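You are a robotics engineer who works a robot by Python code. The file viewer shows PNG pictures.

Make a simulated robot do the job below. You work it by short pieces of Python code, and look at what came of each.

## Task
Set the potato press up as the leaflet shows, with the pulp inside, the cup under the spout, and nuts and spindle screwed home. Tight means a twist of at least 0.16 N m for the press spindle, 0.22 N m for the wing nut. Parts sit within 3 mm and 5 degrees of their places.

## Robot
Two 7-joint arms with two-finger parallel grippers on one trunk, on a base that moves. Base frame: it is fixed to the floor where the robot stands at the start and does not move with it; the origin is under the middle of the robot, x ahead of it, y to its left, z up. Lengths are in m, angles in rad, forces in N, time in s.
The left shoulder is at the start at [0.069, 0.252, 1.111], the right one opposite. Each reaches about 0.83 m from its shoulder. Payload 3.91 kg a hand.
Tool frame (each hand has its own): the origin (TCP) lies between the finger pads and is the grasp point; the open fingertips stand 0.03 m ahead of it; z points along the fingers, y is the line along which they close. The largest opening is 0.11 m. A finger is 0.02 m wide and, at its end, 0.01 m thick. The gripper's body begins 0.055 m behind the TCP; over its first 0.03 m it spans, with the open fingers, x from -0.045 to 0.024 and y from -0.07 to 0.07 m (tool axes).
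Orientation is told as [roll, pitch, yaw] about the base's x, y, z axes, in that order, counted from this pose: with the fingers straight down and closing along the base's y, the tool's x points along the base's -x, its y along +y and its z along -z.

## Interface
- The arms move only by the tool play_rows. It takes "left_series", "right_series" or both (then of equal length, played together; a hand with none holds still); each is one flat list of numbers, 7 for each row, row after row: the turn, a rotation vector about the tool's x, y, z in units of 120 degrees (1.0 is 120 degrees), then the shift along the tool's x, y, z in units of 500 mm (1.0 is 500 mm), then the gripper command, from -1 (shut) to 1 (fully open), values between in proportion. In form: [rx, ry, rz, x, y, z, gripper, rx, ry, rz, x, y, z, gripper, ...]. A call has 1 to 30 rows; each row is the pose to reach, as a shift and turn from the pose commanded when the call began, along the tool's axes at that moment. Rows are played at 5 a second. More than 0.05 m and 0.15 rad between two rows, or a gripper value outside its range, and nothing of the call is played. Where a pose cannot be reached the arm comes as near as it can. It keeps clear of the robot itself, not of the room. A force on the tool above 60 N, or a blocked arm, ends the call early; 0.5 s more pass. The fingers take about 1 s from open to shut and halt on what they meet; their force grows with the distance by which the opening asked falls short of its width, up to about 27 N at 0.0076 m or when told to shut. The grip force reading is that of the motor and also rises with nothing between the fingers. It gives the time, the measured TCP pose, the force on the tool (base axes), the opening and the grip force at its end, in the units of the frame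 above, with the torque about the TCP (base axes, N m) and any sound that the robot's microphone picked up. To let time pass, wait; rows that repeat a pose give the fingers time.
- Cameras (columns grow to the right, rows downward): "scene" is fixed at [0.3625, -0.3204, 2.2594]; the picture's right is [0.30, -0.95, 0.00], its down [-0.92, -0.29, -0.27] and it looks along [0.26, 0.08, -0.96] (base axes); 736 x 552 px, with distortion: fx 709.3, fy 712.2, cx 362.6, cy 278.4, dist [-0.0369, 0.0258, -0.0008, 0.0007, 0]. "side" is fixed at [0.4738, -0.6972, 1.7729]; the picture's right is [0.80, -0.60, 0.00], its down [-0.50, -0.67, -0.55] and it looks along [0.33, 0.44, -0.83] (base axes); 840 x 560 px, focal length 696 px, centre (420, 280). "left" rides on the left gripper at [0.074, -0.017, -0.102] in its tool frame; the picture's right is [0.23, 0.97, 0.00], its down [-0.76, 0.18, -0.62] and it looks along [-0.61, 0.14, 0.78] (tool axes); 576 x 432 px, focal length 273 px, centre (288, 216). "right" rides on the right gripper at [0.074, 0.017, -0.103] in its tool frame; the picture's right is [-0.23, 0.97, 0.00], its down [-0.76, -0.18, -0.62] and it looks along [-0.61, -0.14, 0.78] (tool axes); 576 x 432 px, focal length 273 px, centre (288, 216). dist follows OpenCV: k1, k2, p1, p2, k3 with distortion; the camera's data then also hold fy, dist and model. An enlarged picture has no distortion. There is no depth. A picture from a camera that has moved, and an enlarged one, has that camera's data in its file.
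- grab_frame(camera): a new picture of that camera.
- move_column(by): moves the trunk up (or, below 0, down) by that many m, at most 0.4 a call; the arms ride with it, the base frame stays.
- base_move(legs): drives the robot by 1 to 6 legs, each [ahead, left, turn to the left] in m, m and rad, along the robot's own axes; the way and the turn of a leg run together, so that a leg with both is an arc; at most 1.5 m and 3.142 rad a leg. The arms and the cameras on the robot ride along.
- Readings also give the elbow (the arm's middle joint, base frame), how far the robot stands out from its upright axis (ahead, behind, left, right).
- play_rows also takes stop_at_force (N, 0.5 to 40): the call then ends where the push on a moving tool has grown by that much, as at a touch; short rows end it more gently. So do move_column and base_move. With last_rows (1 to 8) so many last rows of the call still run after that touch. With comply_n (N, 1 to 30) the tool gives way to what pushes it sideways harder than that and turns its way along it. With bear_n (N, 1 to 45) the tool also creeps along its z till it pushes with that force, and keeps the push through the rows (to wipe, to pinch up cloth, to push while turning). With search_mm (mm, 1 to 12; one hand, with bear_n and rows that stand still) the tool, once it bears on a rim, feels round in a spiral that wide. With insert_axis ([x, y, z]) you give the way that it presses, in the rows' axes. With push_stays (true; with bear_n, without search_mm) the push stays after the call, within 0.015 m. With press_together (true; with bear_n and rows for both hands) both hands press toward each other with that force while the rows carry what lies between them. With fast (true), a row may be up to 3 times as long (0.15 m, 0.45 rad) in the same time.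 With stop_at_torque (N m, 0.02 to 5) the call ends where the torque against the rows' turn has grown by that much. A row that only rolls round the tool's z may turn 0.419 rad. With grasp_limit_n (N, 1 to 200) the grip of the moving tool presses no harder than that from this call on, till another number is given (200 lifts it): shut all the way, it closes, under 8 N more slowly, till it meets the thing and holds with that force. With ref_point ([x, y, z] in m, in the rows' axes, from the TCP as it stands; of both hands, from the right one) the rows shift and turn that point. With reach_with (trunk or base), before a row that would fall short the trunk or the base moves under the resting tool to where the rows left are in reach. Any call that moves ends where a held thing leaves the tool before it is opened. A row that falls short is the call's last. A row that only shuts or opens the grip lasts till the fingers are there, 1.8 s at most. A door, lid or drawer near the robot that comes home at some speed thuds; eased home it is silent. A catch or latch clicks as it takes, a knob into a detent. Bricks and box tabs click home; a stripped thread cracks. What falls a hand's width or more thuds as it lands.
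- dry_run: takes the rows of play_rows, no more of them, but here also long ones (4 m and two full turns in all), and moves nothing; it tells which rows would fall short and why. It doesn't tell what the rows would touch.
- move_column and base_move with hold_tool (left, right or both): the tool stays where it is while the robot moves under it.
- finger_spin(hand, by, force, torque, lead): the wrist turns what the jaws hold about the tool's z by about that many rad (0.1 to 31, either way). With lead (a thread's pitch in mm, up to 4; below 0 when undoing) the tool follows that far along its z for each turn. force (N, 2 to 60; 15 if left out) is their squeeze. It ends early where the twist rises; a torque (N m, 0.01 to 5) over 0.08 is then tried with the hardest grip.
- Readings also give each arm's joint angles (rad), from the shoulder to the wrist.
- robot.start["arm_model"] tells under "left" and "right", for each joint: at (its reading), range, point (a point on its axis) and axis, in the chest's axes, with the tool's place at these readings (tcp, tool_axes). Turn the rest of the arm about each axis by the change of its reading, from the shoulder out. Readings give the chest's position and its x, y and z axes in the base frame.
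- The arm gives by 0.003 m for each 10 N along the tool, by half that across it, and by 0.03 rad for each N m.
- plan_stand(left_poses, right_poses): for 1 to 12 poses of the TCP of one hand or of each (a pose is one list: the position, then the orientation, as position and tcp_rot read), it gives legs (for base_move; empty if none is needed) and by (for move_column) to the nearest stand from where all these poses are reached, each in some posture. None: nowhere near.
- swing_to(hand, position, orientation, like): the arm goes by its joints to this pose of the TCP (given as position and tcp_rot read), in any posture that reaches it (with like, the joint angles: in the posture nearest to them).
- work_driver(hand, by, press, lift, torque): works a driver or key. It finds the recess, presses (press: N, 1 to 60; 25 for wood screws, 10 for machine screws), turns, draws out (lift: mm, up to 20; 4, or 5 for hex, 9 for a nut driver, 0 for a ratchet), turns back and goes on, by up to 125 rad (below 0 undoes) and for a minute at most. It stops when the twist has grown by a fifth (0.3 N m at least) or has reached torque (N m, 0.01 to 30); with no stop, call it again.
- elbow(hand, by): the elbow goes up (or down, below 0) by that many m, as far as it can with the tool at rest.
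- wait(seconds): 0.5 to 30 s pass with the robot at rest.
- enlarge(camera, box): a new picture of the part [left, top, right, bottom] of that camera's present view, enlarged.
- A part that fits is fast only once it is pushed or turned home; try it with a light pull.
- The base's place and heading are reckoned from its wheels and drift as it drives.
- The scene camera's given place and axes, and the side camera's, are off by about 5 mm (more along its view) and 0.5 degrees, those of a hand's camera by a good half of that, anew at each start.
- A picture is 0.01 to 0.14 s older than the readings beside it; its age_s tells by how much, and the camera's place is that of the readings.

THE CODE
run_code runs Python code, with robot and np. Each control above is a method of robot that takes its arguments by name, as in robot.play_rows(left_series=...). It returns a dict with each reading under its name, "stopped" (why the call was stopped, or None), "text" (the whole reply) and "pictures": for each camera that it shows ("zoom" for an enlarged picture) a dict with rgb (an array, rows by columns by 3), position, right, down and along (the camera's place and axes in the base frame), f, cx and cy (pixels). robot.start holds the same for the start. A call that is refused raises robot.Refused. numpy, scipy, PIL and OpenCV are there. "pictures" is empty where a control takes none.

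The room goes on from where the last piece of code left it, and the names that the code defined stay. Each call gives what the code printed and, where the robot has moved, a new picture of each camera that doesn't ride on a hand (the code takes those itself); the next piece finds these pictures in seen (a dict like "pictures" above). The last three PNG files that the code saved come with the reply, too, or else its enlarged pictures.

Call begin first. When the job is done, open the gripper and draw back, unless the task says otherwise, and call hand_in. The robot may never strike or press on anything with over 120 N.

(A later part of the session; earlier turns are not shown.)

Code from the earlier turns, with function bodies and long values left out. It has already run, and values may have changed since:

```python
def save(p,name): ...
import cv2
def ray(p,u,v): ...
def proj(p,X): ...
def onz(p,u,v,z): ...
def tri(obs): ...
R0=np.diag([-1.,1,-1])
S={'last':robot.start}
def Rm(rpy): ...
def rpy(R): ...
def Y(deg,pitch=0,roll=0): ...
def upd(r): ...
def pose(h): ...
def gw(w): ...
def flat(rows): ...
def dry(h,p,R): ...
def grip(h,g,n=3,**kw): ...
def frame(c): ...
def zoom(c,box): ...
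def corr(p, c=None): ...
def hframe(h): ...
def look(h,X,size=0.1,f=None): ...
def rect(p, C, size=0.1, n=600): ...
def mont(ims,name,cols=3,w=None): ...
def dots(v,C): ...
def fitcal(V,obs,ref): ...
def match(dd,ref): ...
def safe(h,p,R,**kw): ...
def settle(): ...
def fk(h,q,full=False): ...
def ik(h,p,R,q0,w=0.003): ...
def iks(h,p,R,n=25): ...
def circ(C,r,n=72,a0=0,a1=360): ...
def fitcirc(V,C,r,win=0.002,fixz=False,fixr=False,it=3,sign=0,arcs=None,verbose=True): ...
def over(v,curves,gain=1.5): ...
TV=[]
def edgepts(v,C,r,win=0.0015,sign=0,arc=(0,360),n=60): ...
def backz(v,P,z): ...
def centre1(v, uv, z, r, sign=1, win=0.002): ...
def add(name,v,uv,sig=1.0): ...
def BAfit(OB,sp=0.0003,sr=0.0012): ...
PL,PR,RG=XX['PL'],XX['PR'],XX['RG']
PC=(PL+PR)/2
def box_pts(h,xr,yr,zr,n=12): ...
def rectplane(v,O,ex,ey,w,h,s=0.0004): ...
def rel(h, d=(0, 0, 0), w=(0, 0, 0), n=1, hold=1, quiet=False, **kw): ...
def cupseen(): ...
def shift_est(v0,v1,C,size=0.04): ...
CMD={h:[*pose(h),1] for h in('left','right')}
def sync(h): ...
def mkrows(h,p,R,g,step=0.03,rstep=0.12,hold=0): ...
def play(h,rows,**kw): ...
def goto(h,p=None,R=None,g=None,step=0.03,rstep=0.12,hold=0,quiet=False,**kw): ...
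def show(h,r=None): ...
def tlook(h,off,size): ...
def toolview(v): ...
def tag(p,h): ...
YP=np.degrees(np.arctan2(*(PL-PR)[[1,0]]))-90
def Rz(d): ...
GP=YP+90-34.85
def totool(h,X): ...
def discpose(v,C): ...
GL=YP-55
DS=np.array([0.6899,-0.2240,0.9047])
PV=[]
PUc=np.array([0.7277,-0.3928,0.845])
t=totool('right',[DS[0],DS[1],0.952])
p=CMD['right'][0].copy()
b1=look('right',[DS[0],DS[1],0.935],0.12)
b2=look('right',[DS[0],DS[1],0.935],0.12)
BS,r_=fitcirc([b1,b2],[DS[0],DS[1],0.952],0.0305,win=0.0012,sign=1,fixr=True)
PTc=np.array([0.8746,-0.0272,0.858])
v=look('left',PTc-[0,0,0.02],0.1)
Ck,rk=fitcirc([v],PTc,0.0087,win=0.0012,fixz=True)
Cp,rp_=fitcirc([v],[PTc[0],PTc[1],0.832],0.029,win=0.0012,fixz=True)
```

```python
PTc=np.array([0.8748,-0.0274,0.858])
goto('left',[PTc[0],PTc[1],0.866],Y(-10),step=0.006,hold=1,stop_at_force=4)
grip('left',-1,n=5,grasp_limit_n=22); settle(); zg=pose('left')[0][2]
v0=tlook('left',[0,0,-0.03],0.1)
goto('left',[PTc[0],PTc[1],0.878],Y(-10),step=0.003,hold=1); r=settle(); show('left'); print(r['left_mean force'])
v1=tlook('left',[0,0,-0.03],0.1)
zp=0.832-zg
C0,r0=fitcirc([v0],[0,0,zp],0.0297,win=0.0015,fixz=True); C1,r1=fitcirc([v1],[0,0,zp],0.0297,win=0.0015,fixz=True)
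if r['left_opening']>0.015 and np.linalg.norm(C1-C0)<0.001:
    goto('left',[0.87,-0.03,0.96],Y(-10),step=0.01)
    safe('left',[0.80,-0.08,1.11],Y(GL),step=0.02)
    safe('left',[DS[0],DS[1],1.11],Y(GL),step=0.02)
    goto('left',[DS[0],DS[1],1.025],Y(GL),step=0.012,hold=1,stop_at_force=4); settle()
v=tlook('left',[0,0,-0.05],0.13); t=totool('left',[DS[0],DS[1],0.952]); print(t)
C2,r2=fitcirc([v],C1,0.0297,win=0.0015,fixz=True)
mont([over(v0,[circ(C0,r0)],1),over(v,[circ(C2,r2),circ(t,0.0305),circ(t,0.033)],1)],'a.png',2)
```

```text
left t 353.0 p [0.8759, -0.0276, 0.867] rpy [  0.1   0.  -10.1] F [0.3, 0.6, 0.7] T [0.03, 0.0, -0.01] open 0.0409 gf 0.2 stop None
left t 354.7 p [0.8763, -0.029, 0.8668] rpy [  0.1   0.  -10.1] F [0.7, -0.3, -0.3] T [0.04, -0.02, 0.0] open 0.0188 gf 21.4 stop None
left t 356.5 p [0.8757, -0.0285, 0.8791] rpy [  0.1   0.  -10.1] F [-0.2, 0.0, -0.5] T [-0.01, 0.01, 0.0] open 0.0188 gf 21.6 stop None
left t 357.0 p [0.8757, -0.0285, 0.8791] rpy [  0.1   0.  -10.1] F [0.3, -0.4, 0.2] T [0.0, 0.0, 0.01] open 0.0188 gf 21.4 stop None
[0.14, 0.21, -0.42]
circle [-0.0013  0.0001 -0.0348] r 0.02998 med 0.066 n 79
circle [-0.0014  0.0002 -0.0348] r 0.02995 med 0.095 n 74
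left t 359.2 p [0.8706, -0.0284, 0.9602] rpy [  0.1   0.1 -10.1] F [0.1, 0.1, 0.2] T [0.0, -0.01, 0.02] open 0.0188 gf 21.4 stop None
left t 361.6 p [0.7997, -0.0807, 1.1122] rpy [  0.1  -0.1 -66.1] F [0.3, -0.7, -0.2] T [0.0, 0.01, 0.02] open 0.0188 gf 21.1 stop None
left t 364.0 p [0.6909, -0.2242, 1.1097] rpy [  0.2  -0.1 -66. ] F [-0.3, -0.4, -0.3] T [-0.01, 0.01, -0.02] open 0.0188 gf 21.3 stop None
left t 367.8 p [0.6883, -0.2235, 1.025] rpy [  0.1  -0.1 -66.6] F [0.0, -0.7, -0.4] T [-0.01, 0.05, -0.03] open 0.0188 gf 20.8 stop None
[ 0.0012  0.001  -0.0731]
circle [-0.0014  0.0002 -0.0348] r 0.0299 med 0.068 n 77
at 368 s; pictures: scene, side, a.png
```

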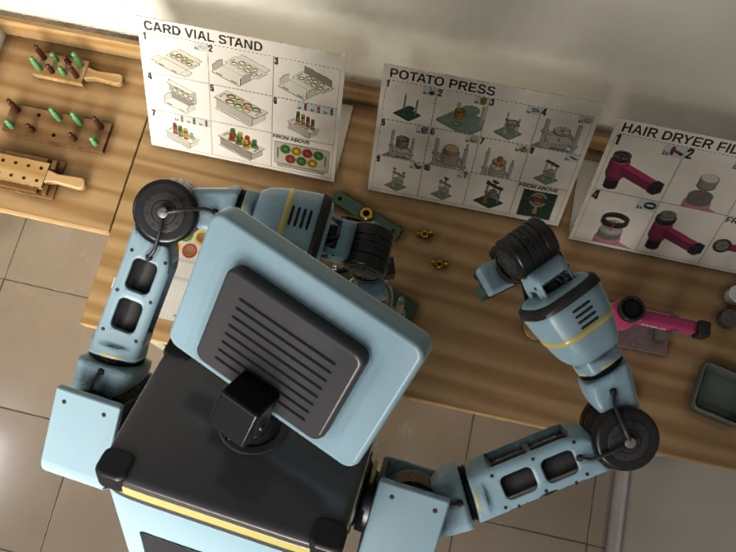

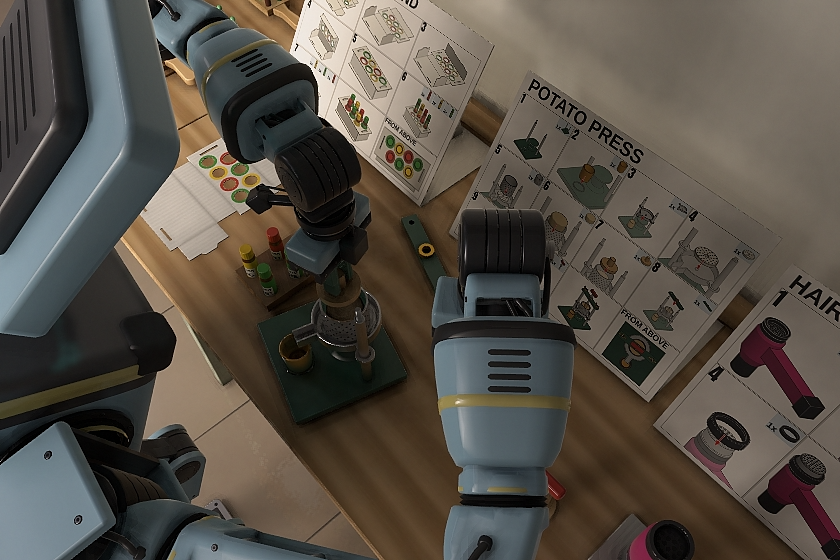

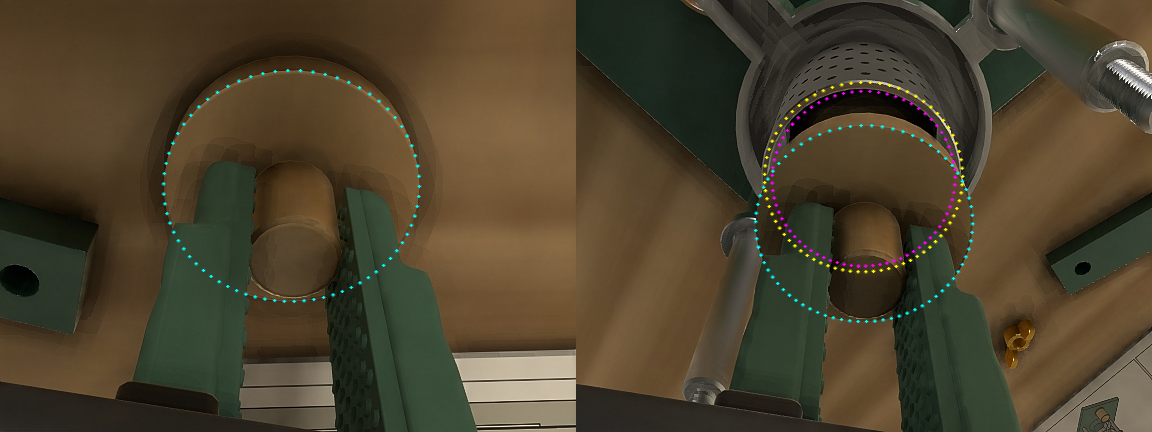

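```python
vz=tlook('left',t+[-0.015,0,0],0.08)
Ci,_=fitcirc([vz],t,0.0307,win=0.0012,fixz=True,fixr=True,sign=1,arcs=[(120,240)])
p,R=pose('left'); Bw=p+R@R0@Ci; print(Bw)
Bxy=np.array([(Bw[0]+DS[0])/2,(Bw[1]+DS[1])/2,0])
tg=Bxy-Rz(GL)@np.array([-0.0013,0.0002,0]); print(tg)
goto('left',tg+[0,0,1.003],Y(GL),step=0.004,hold=1,stop_at_force=3); settle()
t=totool('left',[DS[0],DS[1],0.952]); v2=tlook('left',t,0.1)
Ci2,_=fitcirc([v2],t,0.033,win=0.0012,fixz=True,fixr=True,sign=0,arcs=[(120,240)]); print(t)
mont([over(vz,[circ(Ci,0.0307)],1),over(v2,[circ(Ci2,0.033),circ([-0.0013,0.0002,t[2]],0.033,36)],1)],'a.png',2)
```

```text
circle [ 0.0009  0.0002 -0.0731] r 0.0307 med 0.03 n 89
[ 0.6891 -0.2241  0.952 ]
[ 0.6898 -0.2253  0.    ]
left t 369.9 p [0.6901, -0.2262, 1.0021] rpy [  0.1  -0.1 -66.6] F [0.2, 0.0, 0.1] T [-0.02, 0.0, 0.03] open 0.0188 gf 21.4 stop None
circle [-0.001  -0.0002 -0.0503] r 0.033 med 0.137 n 85
[-0.0022  0.0008 -0.0503]
at 370 s; pictures: scene, side, a.png
```

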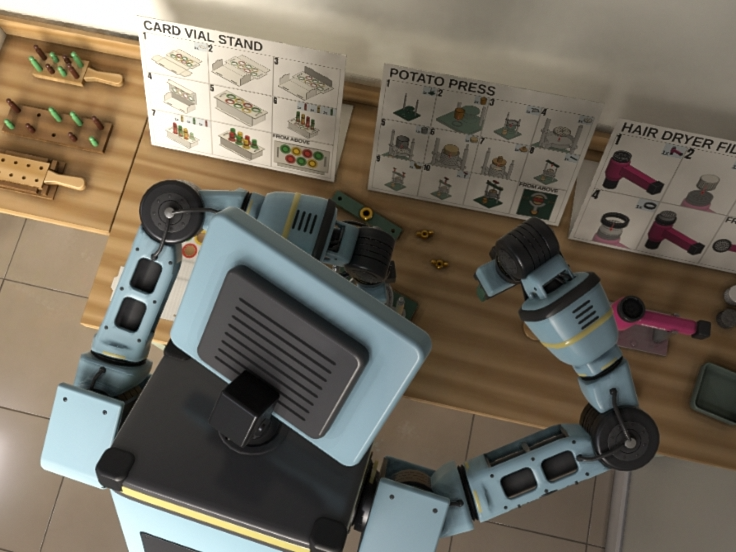

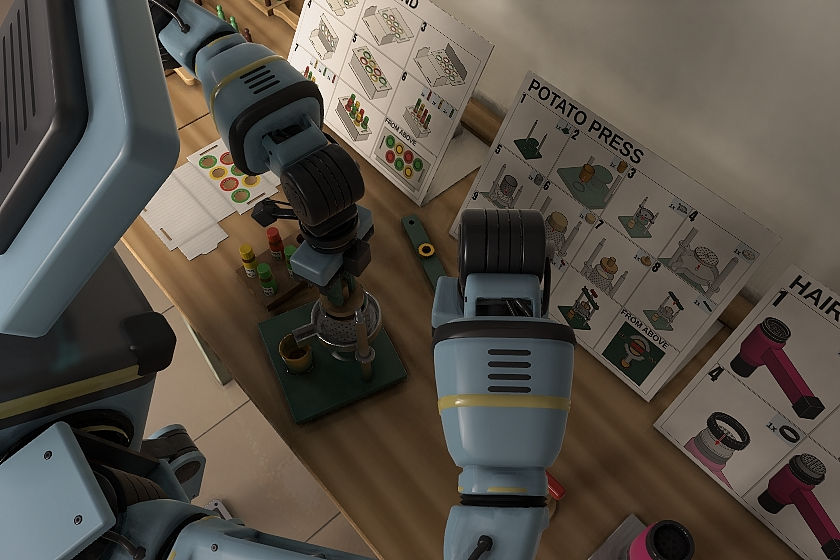

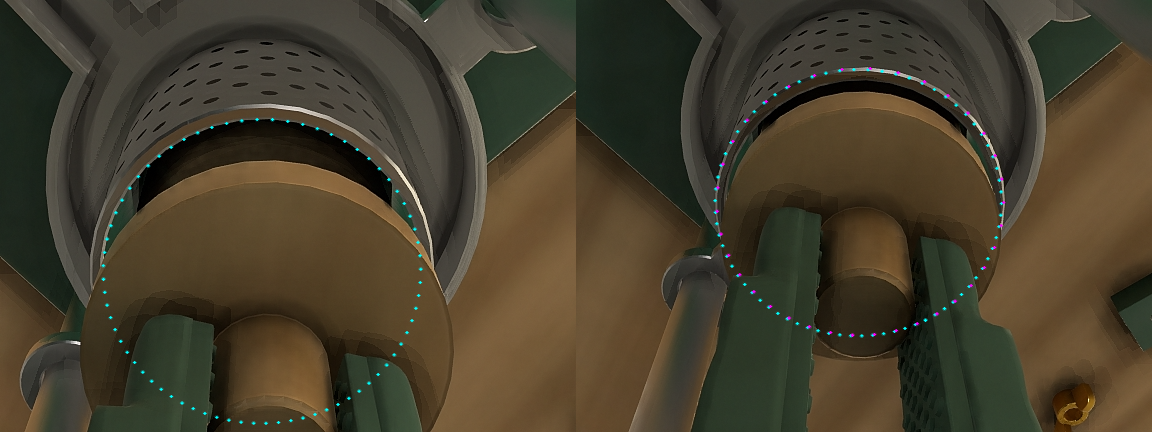

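```python
r=goto('left',tg+[0,0,0.968],Y(GL),step=0.0015,hold=1,stop_at_force=3); r=settle(); show('left')
t=totool('left',[DS[0],DS[1],0.952]); v2=tlook('left',t,0.11)
mont([over(v2,[circ(t,0.033)],1.2)],'a.png',1)
```

```text
left t 374.6 p [0.6909, -0.2264, 0.9793] rpy [  0.1  -0.1 -66.6] F [0.0, -0.8, 0.5] T [0.01, 0.03, -0.02] open 0.0188 gf 21.3 stop stopped in row 19 (left hand): the force on the tool changed by as much as was asked; the commanded pose now lies on the row's line, as far along as the tool got
left t 375.1 p [0.6909, -0.2264, 0.9793] rpy [  0.1  -0.1 -66.6] F [-0.2, 0.0, -0.4] T [0.0, 0.01, 0.02] open 0.0188 gf 21.0 stop None
at 375 s; pictures: scene, side, a.png
```

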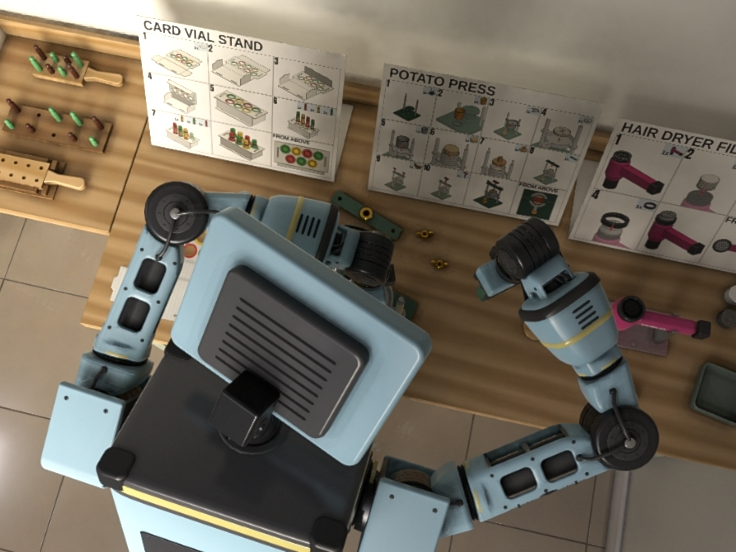

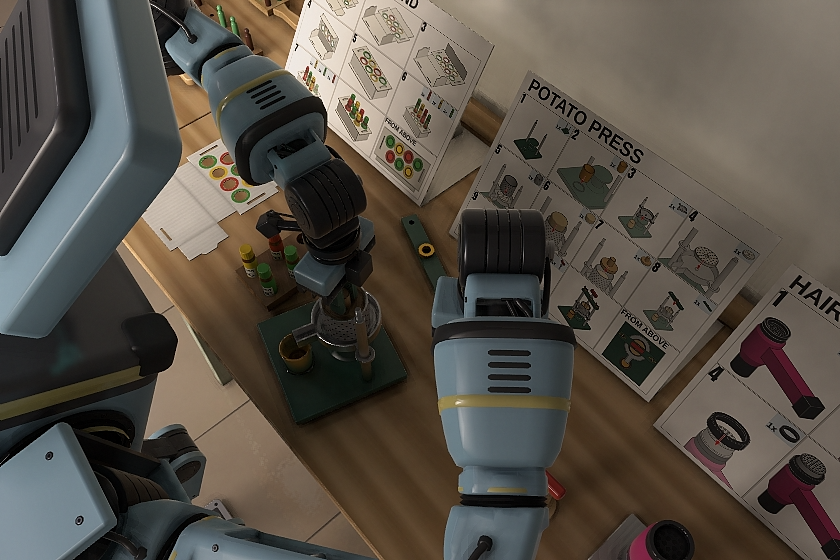

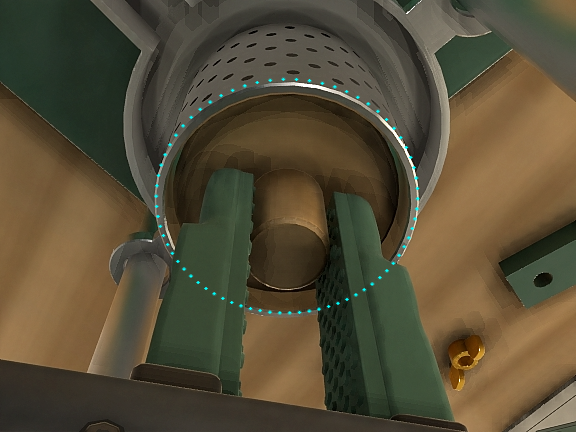

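```python
def zbest(V,C,zs,size=0.03):
    out=[]
    for z in zs:
        R_=[cv2.cvtColor(rect(v,[C[0],C[1],z],size,300),cv2.COLOR_RGB2GRAY).astype(np.float32) for v in V]
        R_=[r-cv2.GaussianBlur(r,(0,0),10) for r in R_]
        sh=[]
        for b in R_[1:]:
            res=cv2.matchTemplate(b,R_[0][60:-60,60:-60],cv2.TM_CCOEFF_NORMED); _,mx,_,loc=cv2.minMaxLoc(res); sh.append((round((loc[0]-60)*size/.3,1),round((loc[1]-60)*size/.3,1),round(mx,2)))
        print(z,sh)
zbest([PV[0],PV[1],corr(TV[0]['pulp']),corr(TV[3]['pulp'])],PUc,[0.844,0.846,0.848,0.850])
grip('left',gw(0.027),n=3)
p=CMD['left'][0].copy()
goto('left',[p[0],p[1],1.02],Y(GL),step=0.006,hold=1,stop_at_force=4)
grip('left',gw(0.07),n=2); settle()
b1=look('left',[DS[0],DS[1],0.95],0.11)
goto('left',[p[0],p[1],1.11],Y(GL),step=0.015,hold=1); settle()
b2=look('left',[DS[0],DS[1],0.95],0.11)
mont([over(b,[circ([DS[0],DS[1],0.952],0.033),circ([DS[0],DS[1],0.9705],0.009,24)],1.2) for b in(b1,b2)],'a.png',2)
safe('left',[0.78,0.02,1.10],Y(-30))
```

```text
0.844 [(2.2, -2.1, 0.9), (0.2, 0.2, 0.91), (2.9, -0.7, 0.9)]
0.846 [(1.6, -1.5, 0.9), (-0.1, -0.1, 0.91), (1.9, -0.5, 0.9)]
0.848 [(0.9, -0.9, 0.9), (-0.5, -0.3, 0.91), (0.8, -0.3, 0.9)]
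0.85 [(0.3, -0.2, 0.9), (-0.9, -0.5, 0.89), (-0.3, -0.1, 0.89)]
left t 376.1 p [0.6914, -0.2263, 0.9793] rpy [  0.1  -0.1 -66.6] F [-0.4, -0.7, -0.1] T [0.0, 0.01, 0.03] open 0.0266 gf 0.0 stop None
left t 378.2 p [0.6901, -0.2244, 1.0199] rpy [  0.1  -0.2 -66. ] F [-0.5, 0.7, 0.4] T [-0.01, 0.01, -0.03] open 0.0266 gf 0.1 stop None
left t 379.1 p [0.6902, -0.2244, 1.0199] rpy [  0.1  -0.2 -66. ] F [0.6, 0.5, 0.1] T [0.04, 0.01, 0.01] open 0.0704 gf 0.0 stop None
left t 381.4 p [0.6895, -0.2264, 1.1108] rpy [  0.1  -0.2 -66. ] F [0.2, 0.3, -0.5] T [-0.01, 0.03, -0.02] open 0.0704 gf 0.1 stop None
left t 384.2 p [0.7812, 0.0174, 1.1002] rpy [ -0.2   0.1 -30.2] F [0.2, 0.4, -0.4] T [-0.01, 0.01, 0.02] open 0.0704 gf 0.0 stop None
at 384 s; pictures: scene, side, a.png
```

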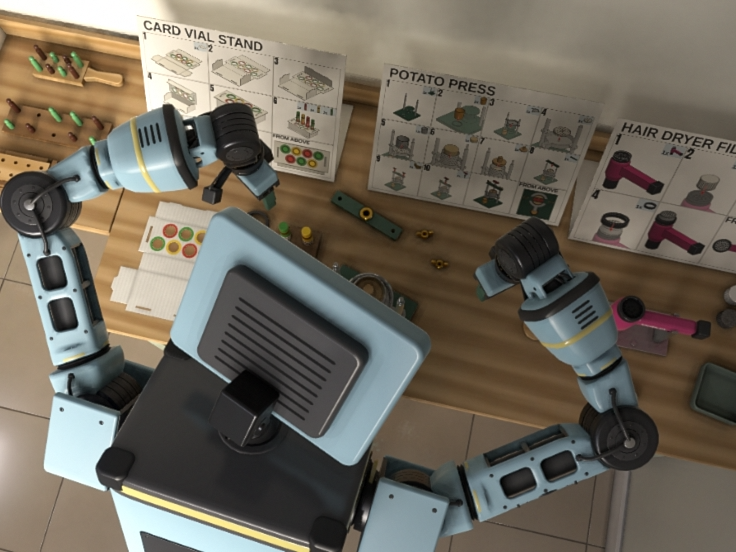

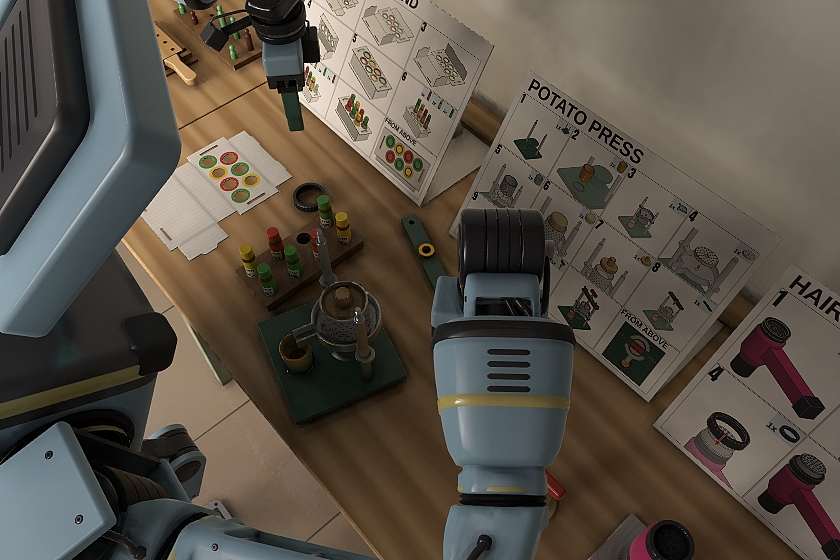

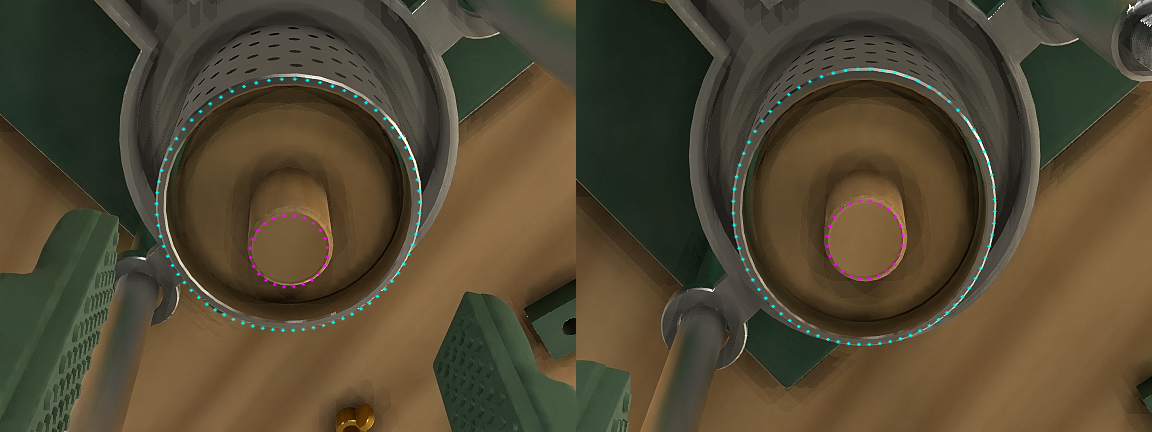

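```python
BC=np.array([0.880,-0.160,0.835]); BV=[]
for p,R in [([0.86,-0.10,1.0],Y(-30)),([0.865,-0.155,0.96],Y(-8)),([0.865,-0.17,0.95],Y(-98))]:
    if safe('left',p,R,g=gw(0.11) if R[0,0]<-0.5 else gw(0.06),step=0.02,hold=1) is None: continue
    settle(); f=hframe('left'); print(S['last']['left_elbow'])
    BV.append(dict(f=f,all=look('left',BC,0.17,f),c=look('left',BC,0.05,f),l=look('left',BC+[0.0095,0.067,0],0.05,f),r=look('left',BC-[0.0095,0.067,0],0.05,f)))
mont([s['all'] for s in BV],'a.png',3)
mont([s[k] for s in BV for k in 'rcl'],'b.png',3)
```

```text
left t 386.6 p [0.8589, -0.0988, 0.9987] rpy [  0.1   0.1 -30.1] F [0.4, 0.1, -0.2] T [-0.03, 0.03, 0.0] open 0.1098 gf 0.0 stop None
[0.6588, 0.1365, 1.2201]
left t 388.4 p [0.8655, -0.1537, 0.962] rpy [ 0.1  0.3 -7.8] F [-0.3, -0.6, -0.5] T [-0.01, 0.02, -0.01] open 0.1098 gf 0.0 stop None
[0.6641, 0.076, 1.1952]
left t 392.3 p [0.8641, -0.1695, 0.9497] rpy [  0.    0.2 -98.1] F [0.2, 0.9, -0.3] T [0.0, 0.0, 0.01] open 0.0594 gf 0.1 stop None
[0.6702, 0.067, 1.1687]
at 393 s; pictures: scene, side, a.png, b.png
```

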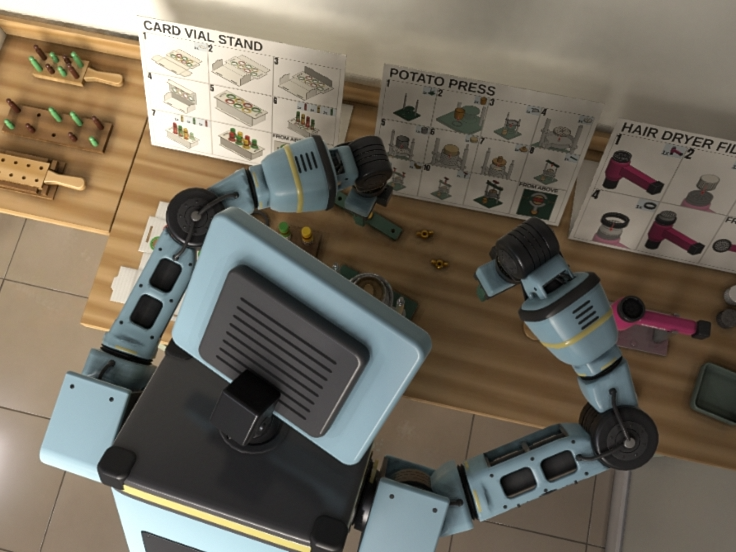

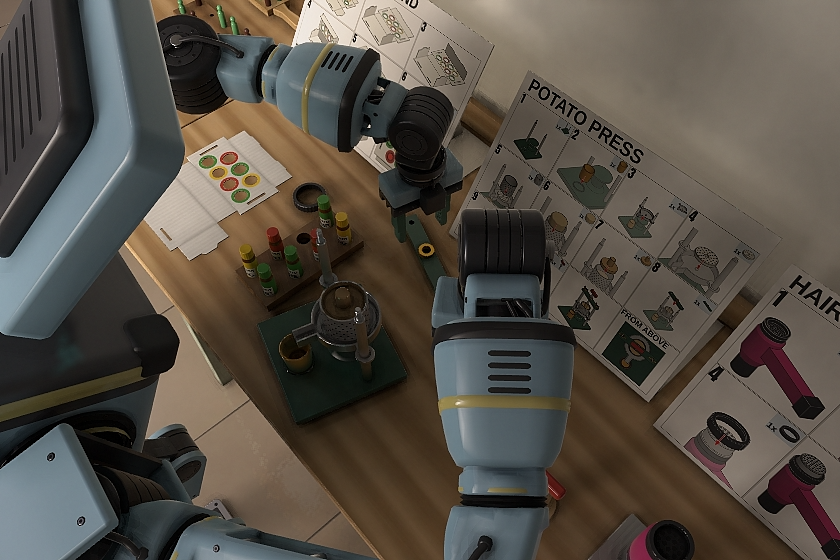

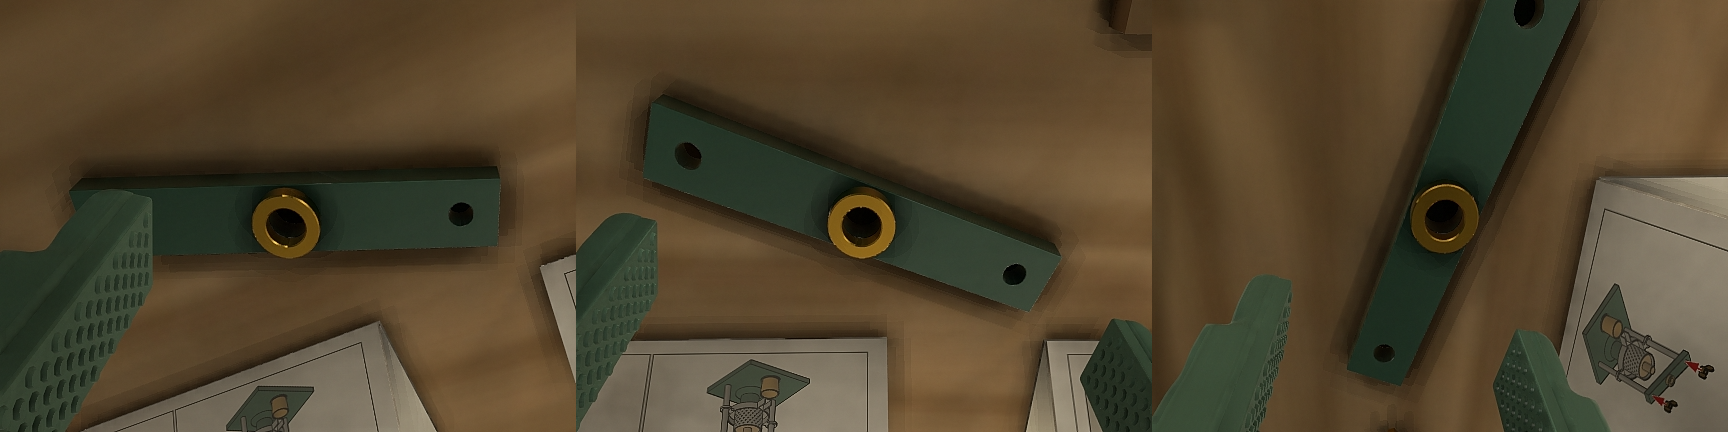

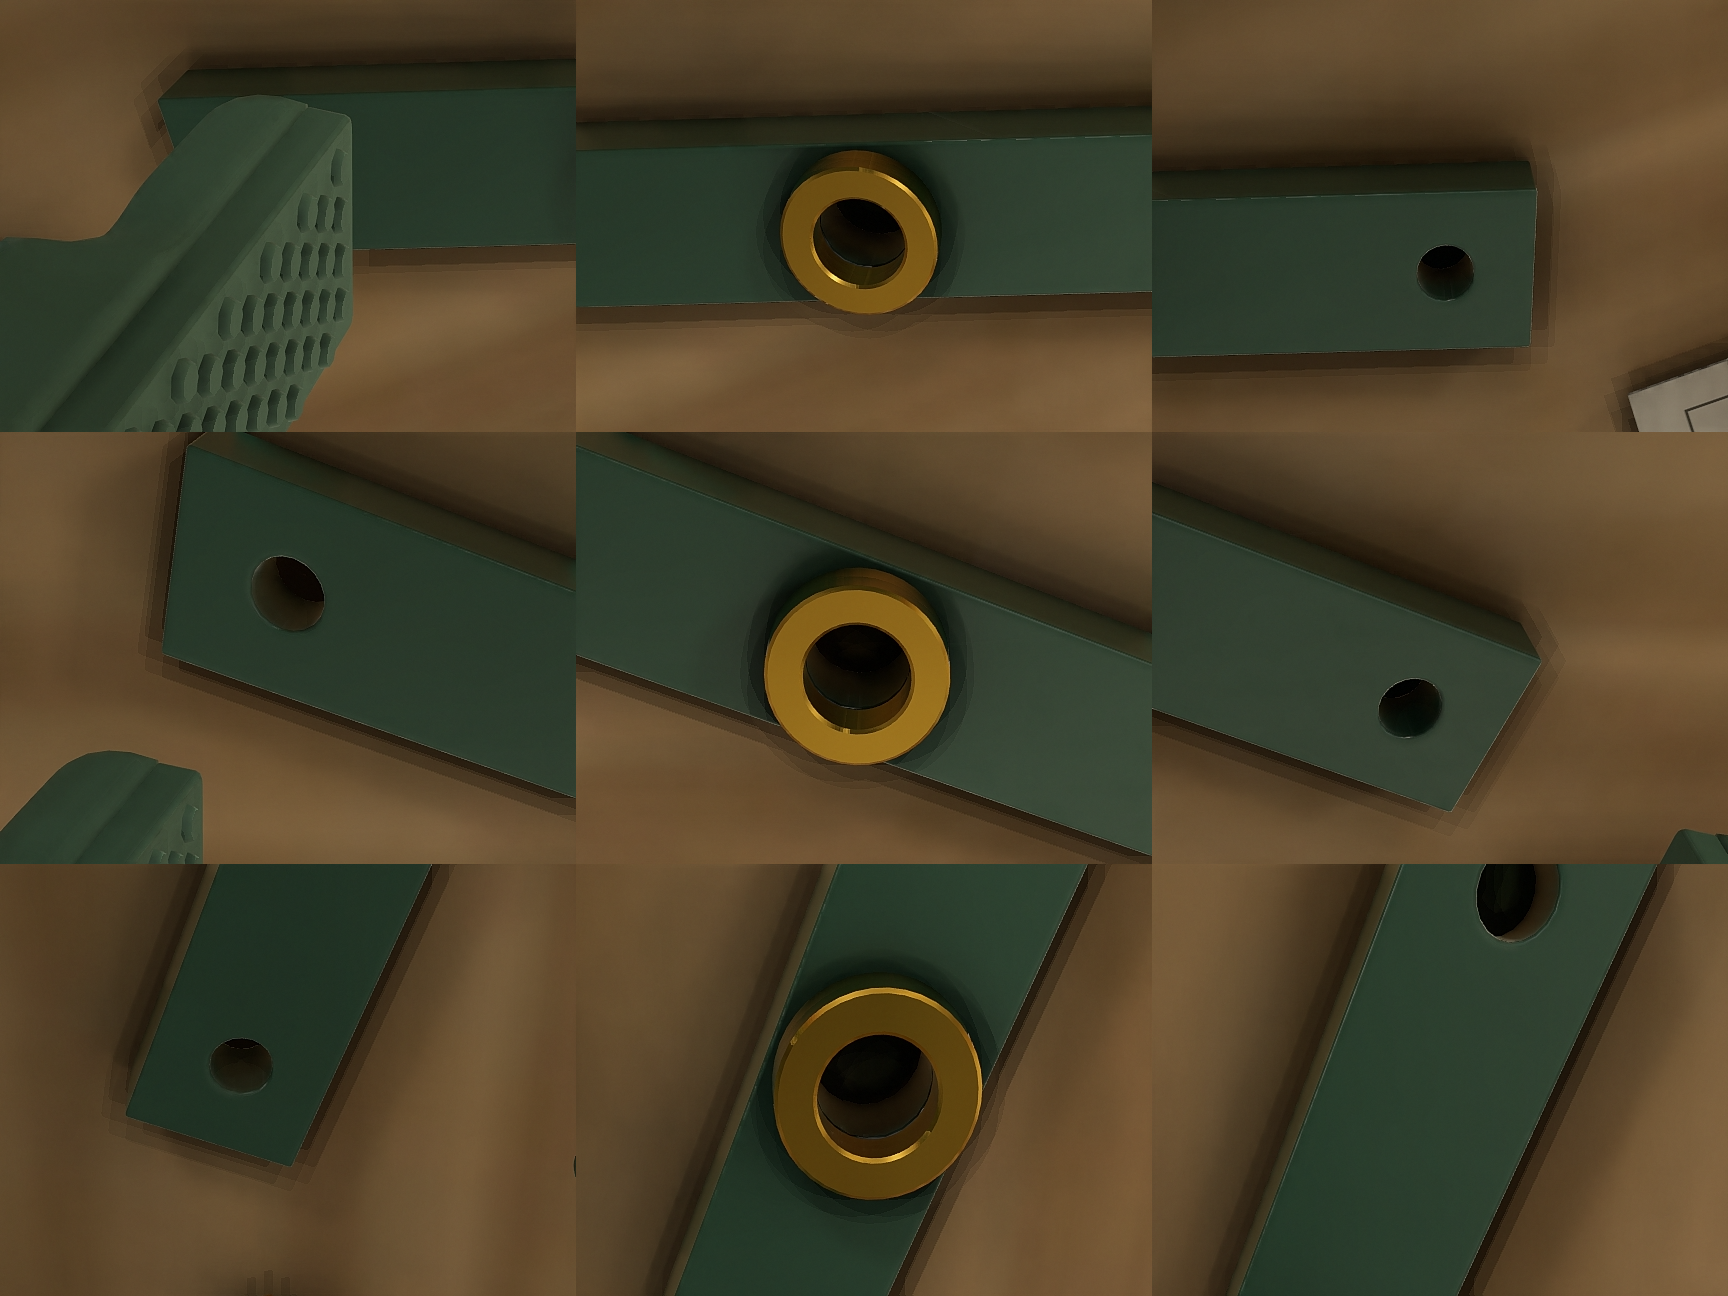

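```python
HL,e=tri([(BV[0]['l'],294,273),(BV[1]['l'],259,276),(BV[2]['l'],366,27)]);print(HL,e)
HR,e=tri([(BV[1]['r'],288,161),(BV[2]['r'],241,202)]);print(HR,e)
HN,e=tri([(BV[0]['c'],284,242),(BV[1]['c'],282,246),(BV[2]['c'],302,234)]);print(HN,e)
HL,rh=fitcirc([s['l'] for s in BV],HL,0.0048,win=0.001,sign=1)
HR,rh=fitcirc([s['r'] for s in BV[1:]],[HR[0],HR[1],HL[2]],0.0048,win=0.001,sign=1,fixz=True)
HN,rn=fitcirc([s['c'] for s in BV],HN,0.007,win=0.001,sign=1)
print(np.linalg.norm(HL-HR),np.degrees(np.arctan2(*(HL-HR)[[1,0]])),(HL+HR)/2)
a=onz(BV[1]['r'],188,13,HL[2]);b=onz(BV[1]['r'],163,222,HL[2]);c=onz(BV[1]['l'],388,228,HL[2]);d=onz(BV[1]['l'],299,379,HL[2])
print('width',np.linalg.norm(a-b),np.linalg.norm(c-d),'len',np.linalg.norm(a-c),np.degrees(np.arctan2(*(d-b)[[1,0]])))
print('brass outer r',np.linalg.norm(onz(BV[1]['c'],189,246,HN[2])-onz(BV[1]['c'],374,246,HN[2]))/2)
```

```text
[ 0.8995 -0.0946  0.8344] [0.0001, 0.0004, 0.0005]
[ 0.8634 -0.2264  0.8333] [0.0003, 0.0003]
[ 0.8816 -0.1604  0.8415] [0.0001, 0.0003, 0.0004]
circle [ 0.8999 -0.0947  0.8339] r 0.00481 med 0.109 n 216
circle [ 0.8635 -0.2263  0.8339] r 0.00452 med 0.116 n 138
circle [ 0.8819 -0.1607  0.8413] r 0.00761 med 0.059 n 228
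0.13646613671388208 74.50672825490184 [ 0.8817 -0.1605  0.8339]
width 0.02794655137370819 0.02757137547770836 len 0.16597165158499044 74.67677787948432
brass outer r 0.012998407994145573
at 393 s; pictures: none, as the robot has not moved
```

```python
BC=np.array([0.8817,-0.1605,0.834]); GB=74.6-180
safe('left',[BC[0],BC[1],0.89],Y(GB),g=gw(0.048),step=0.012,hold=1)
goto('left',[BC[0],BC[1],0.8528],Y(GB),step=0.004,hold=1,stop_at_force=4)
grip('left',-1,n=5,grasp_limit_n=200); settle(); zg=pose('left')[0][2]
v0=tlook('left',[0,0,-0.018],0.18)
goto('left',[BC[0],BC[1],0.865],Y(GB),step=0.003,hold=1); r=settle(); show('left'); print(r['left_mean force'])
v1=tlook('left',[0,0,-0.018],0.18)
mont([v0,v1],'a.png',2)
```

```text
left t 394.4 p [0.8807, -0.1612, 0.8893] rpy [  -0.3    0.1 -105.3] F [-0.4, -0.5, 0.0] T [0.06, -0.02, -0.05] open 0.0482 gf 0.0 stop None
left t 397.0 p [0.8819, -0.16, 0.8521] rpy [  -0.3    0.1 -105.3] F [-0.5, 0.1, -0.4] T [-0.02, -0.04, -0.03] open 0.0482 gf 0.0 stop None
left t 398.6 p [0.8819, -0.16, 0.8521] rpy [  -0.2    0.1 -105.3] F [-0.1, -0.2, 0.6] T [-0.09, -0.04, -0.01] open 0.0279 gf 26.9 stop None
left t 400.4 p [0.883, -0.1596, 0.8642] rpy [  -0.3    0.2 -105.3] F [0.0, 0.5, -4.3] T [-0.01, -0.02, 0.04] open 0.0279 gf 26.9 stop None
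left t 400.9 p [0.883, -0.1596, 0.8638] rpy [  -0.3    0.1 -105.3] F [-0.8, 0.3, -4.3] T [-0.02, -0.01, -0.02] open 0.0279 gf 26.8 stop None
[-0.03, -0.22, -4.14]
at 401 s; pictures: scene, side, a.png
```

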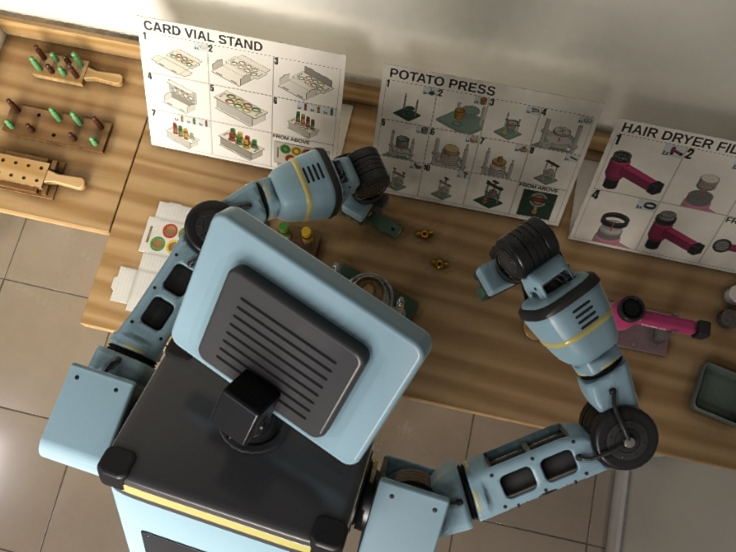

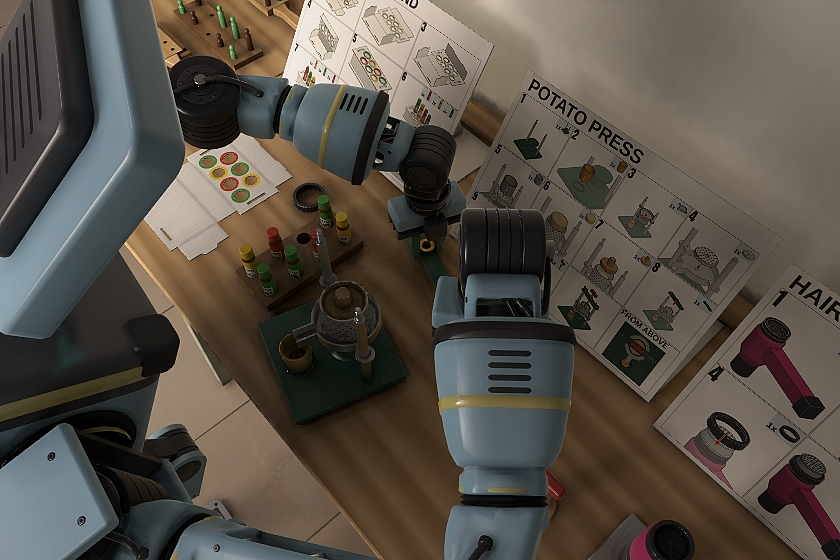

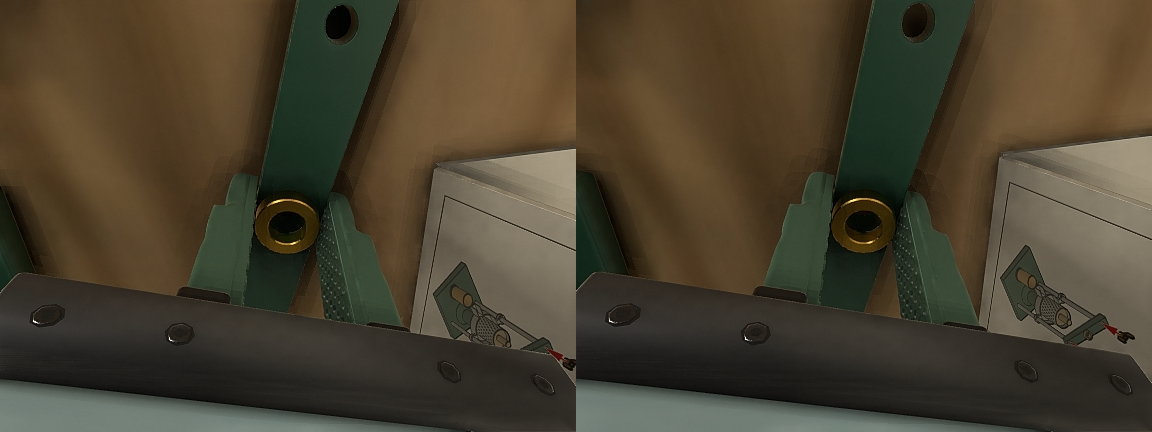

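```python
goto('left',[0.875,-0.155,0.93],Y(GB),step=0.01)
safe('left',[0.84,-0.15,1.09],Y(GB),step=0.015)
safe('right',[0.68,-0.47,1.09],Y(80),g=1)
GBP=YP+90-180
safe('left',[PC[0],PC[1],1.09],Y(GBP),step=0.015,hold=1); settle()
zb=0.834-zg
vn=tlook('left',[-0.068,0,zb],0.035); vc=tlook('left',[0,0,zb+0.0074],0.04)
hn,_=fitcirc([vn],[-0.068,0,zb],0.0047,win=0.0015,fixz=True,sign=1); hc,rr=fitcirc([vc],[0,0,zb+0.0074],0.0076,win=0.0012,fixz=True,sign=1)
print(np.degrees(np.arctan2(*(hc-hn)[[1,0]])),np.linalg.norm((hc-hn)[:2]))
safe('right',[0.665,-0.385,1.04],Y(80,-25),step=0.015,hold=1); settle()
f=hframe('right'); w=look('right',PR,0.06,f)
mont([over(vn,[circ(hn,0.0047,24),circ(totool('left',PL),0.003,12)]),over(vc,[circ(hc,rr,24)],1),f,over(w,[circ(PR,0.003,12)])],'a.png',2)
```

```text
left t 402.7 p [0.8757, -0.1546, 0.9298] rpy [   0.3    0.  -105.2] F [0.4, 0.6, -3.9] T [-0.01, -0.01, -0.03] open 0.0279 gf 26.9 stop None
left t 405.3 p [0.8404, -0.1506, 1.0893] rpy [   0.5    0.  -105.2] F [-1.2, 0.0, -4.0] T [0.01, 0.0, 0.03] open 0.0279 gf 26.8 stop None
right t 406.8 p [0.6806, -0.4704, 1.0874] rpy [-0.1  0.1 80.2] F [-0.2, -1.2, -0.2] T [-0.01, -0.02, 0.01] open 0.1093 gf 0.0 stop None
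left t 410.0 p [0.6892, -0.2236, 1.0887] rpy [  -0.1   -0.1 -101.4] F [-0.8, 0.1, -4.1] T [0.0, 0.01, 0.02] open 0.0279 gf 27.6 stop None
circle [-0.0682  0.0002 -0.0181] r 0.00485 med 0.059 n 89
circle [ 0.0002  0.0001 -0.0107] r 0.00765 med 0.034 n 83
-0.11993381100426743 0.06843491910511397
right t 412.4 p [0.6664, -0.3849, 1.0406] rpy [  0.  -24.9  80.1] F [-0.8, 0.4, 0.5] T [0.02, 0.01, -0.02] open 0.1093 gf 0.1 stop None
at 413 s; pictures: scene, side, a.png
```

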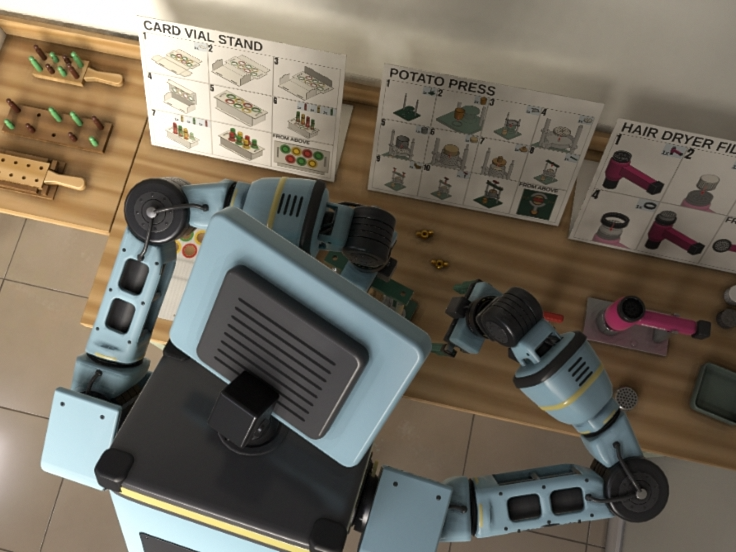

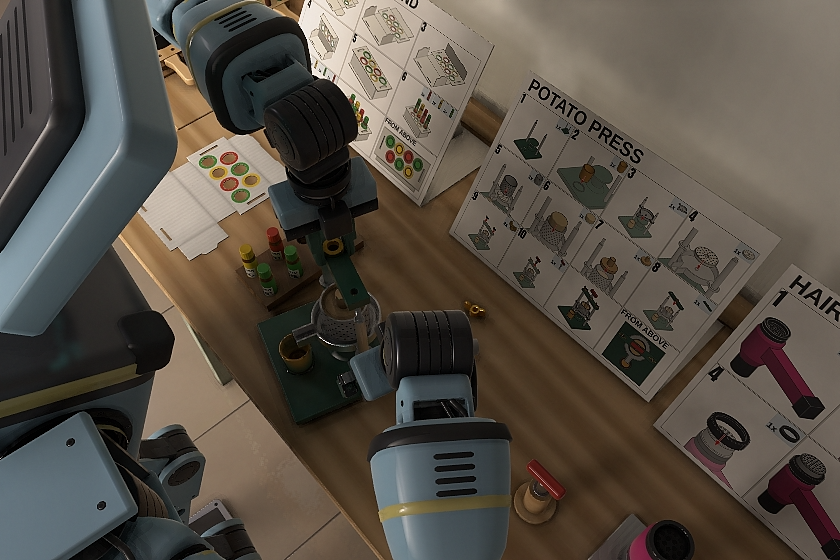

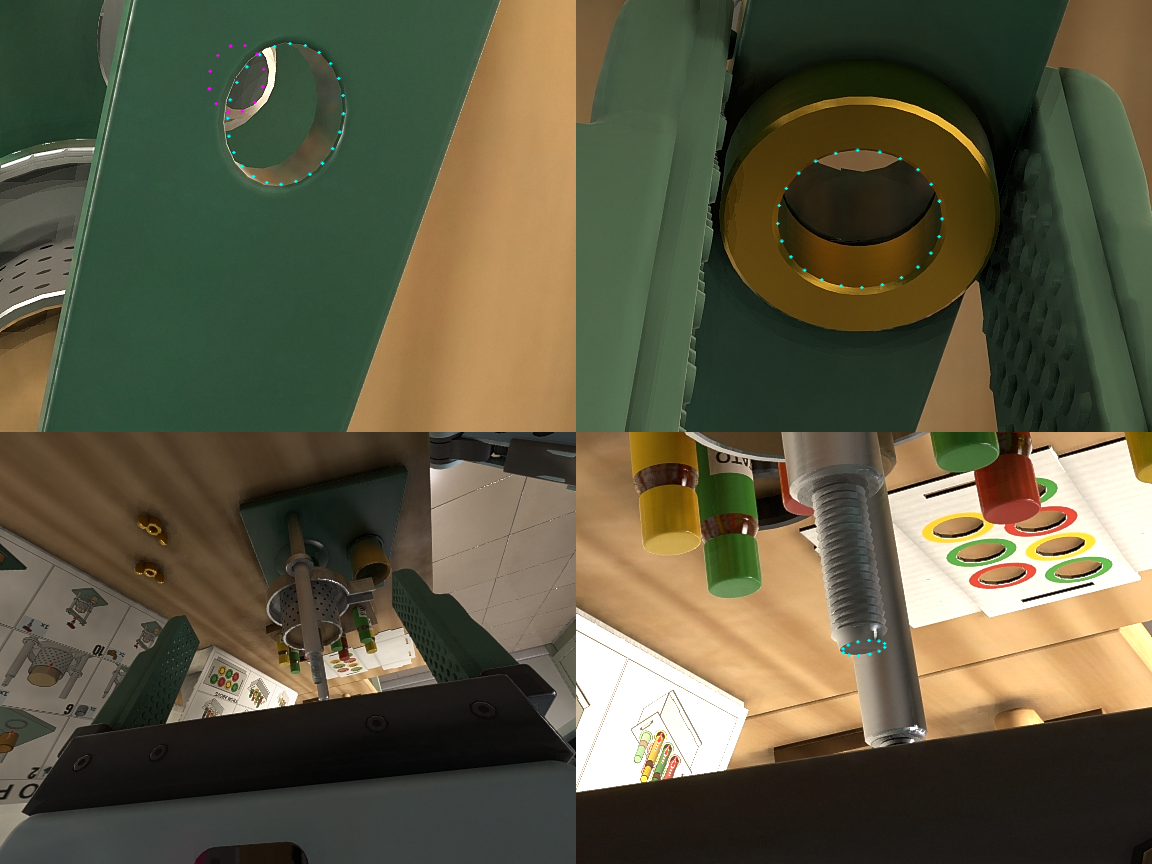

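```python
safe('right',[0.66,-0.385,1.085],Y(80,-28),step=0.015,hold=1)
goto('left',[PC[0],PC[1],1.0635],Y(GBP),step=0.005,hold=1,stop_at_force=3); settle()
def barcheck():
    t=totool('left',PL); vn=tlook('left',[-0.068,0,zb-0.008],0.03)
    w=look('right',PR,0.05); p,R=pose('left'); far=p+R@R0@np.array([0.0686,0,zb])
    print('stud in tool',t,'far hole',far,'PR',PR)
    return vn,w,t,far
vn,w,t,far=barcheck()
mont([over(vn,[circ(hn,0.0047,24),circ([hn[0],hn[1],t[2]],0.003,12)]),over(w,[circ(PR,0.003,12),circ(far,0.0047,24)],1)],'a.png',2)
```

```text
right t 414.1 p [0.6605, -0.3855, 1.0846] rpy [  0.  -27.9  80. ] F [0.2, 0.6, -0.8] T [0.0, 0.03, -0.01] open 0.1093 gf 0.0 stop None
left t 415.6 p [0.6906, -0.2229, 1.0607] rpy [  -0.1   -0.1 -101.4] F [-0.4, -0.5, -5.0] T [-0.02, 0.0, 0.02] open 0.0279 gf 26.9 stop None
stud in tool [-0.0677 -0.0005 -0.0329] far hole [ 0.677  -0.2901  1.0428] PR [ 0.6764 -0.2905  1.0288]
at 416 s; pictures: scene, side, a.png
```

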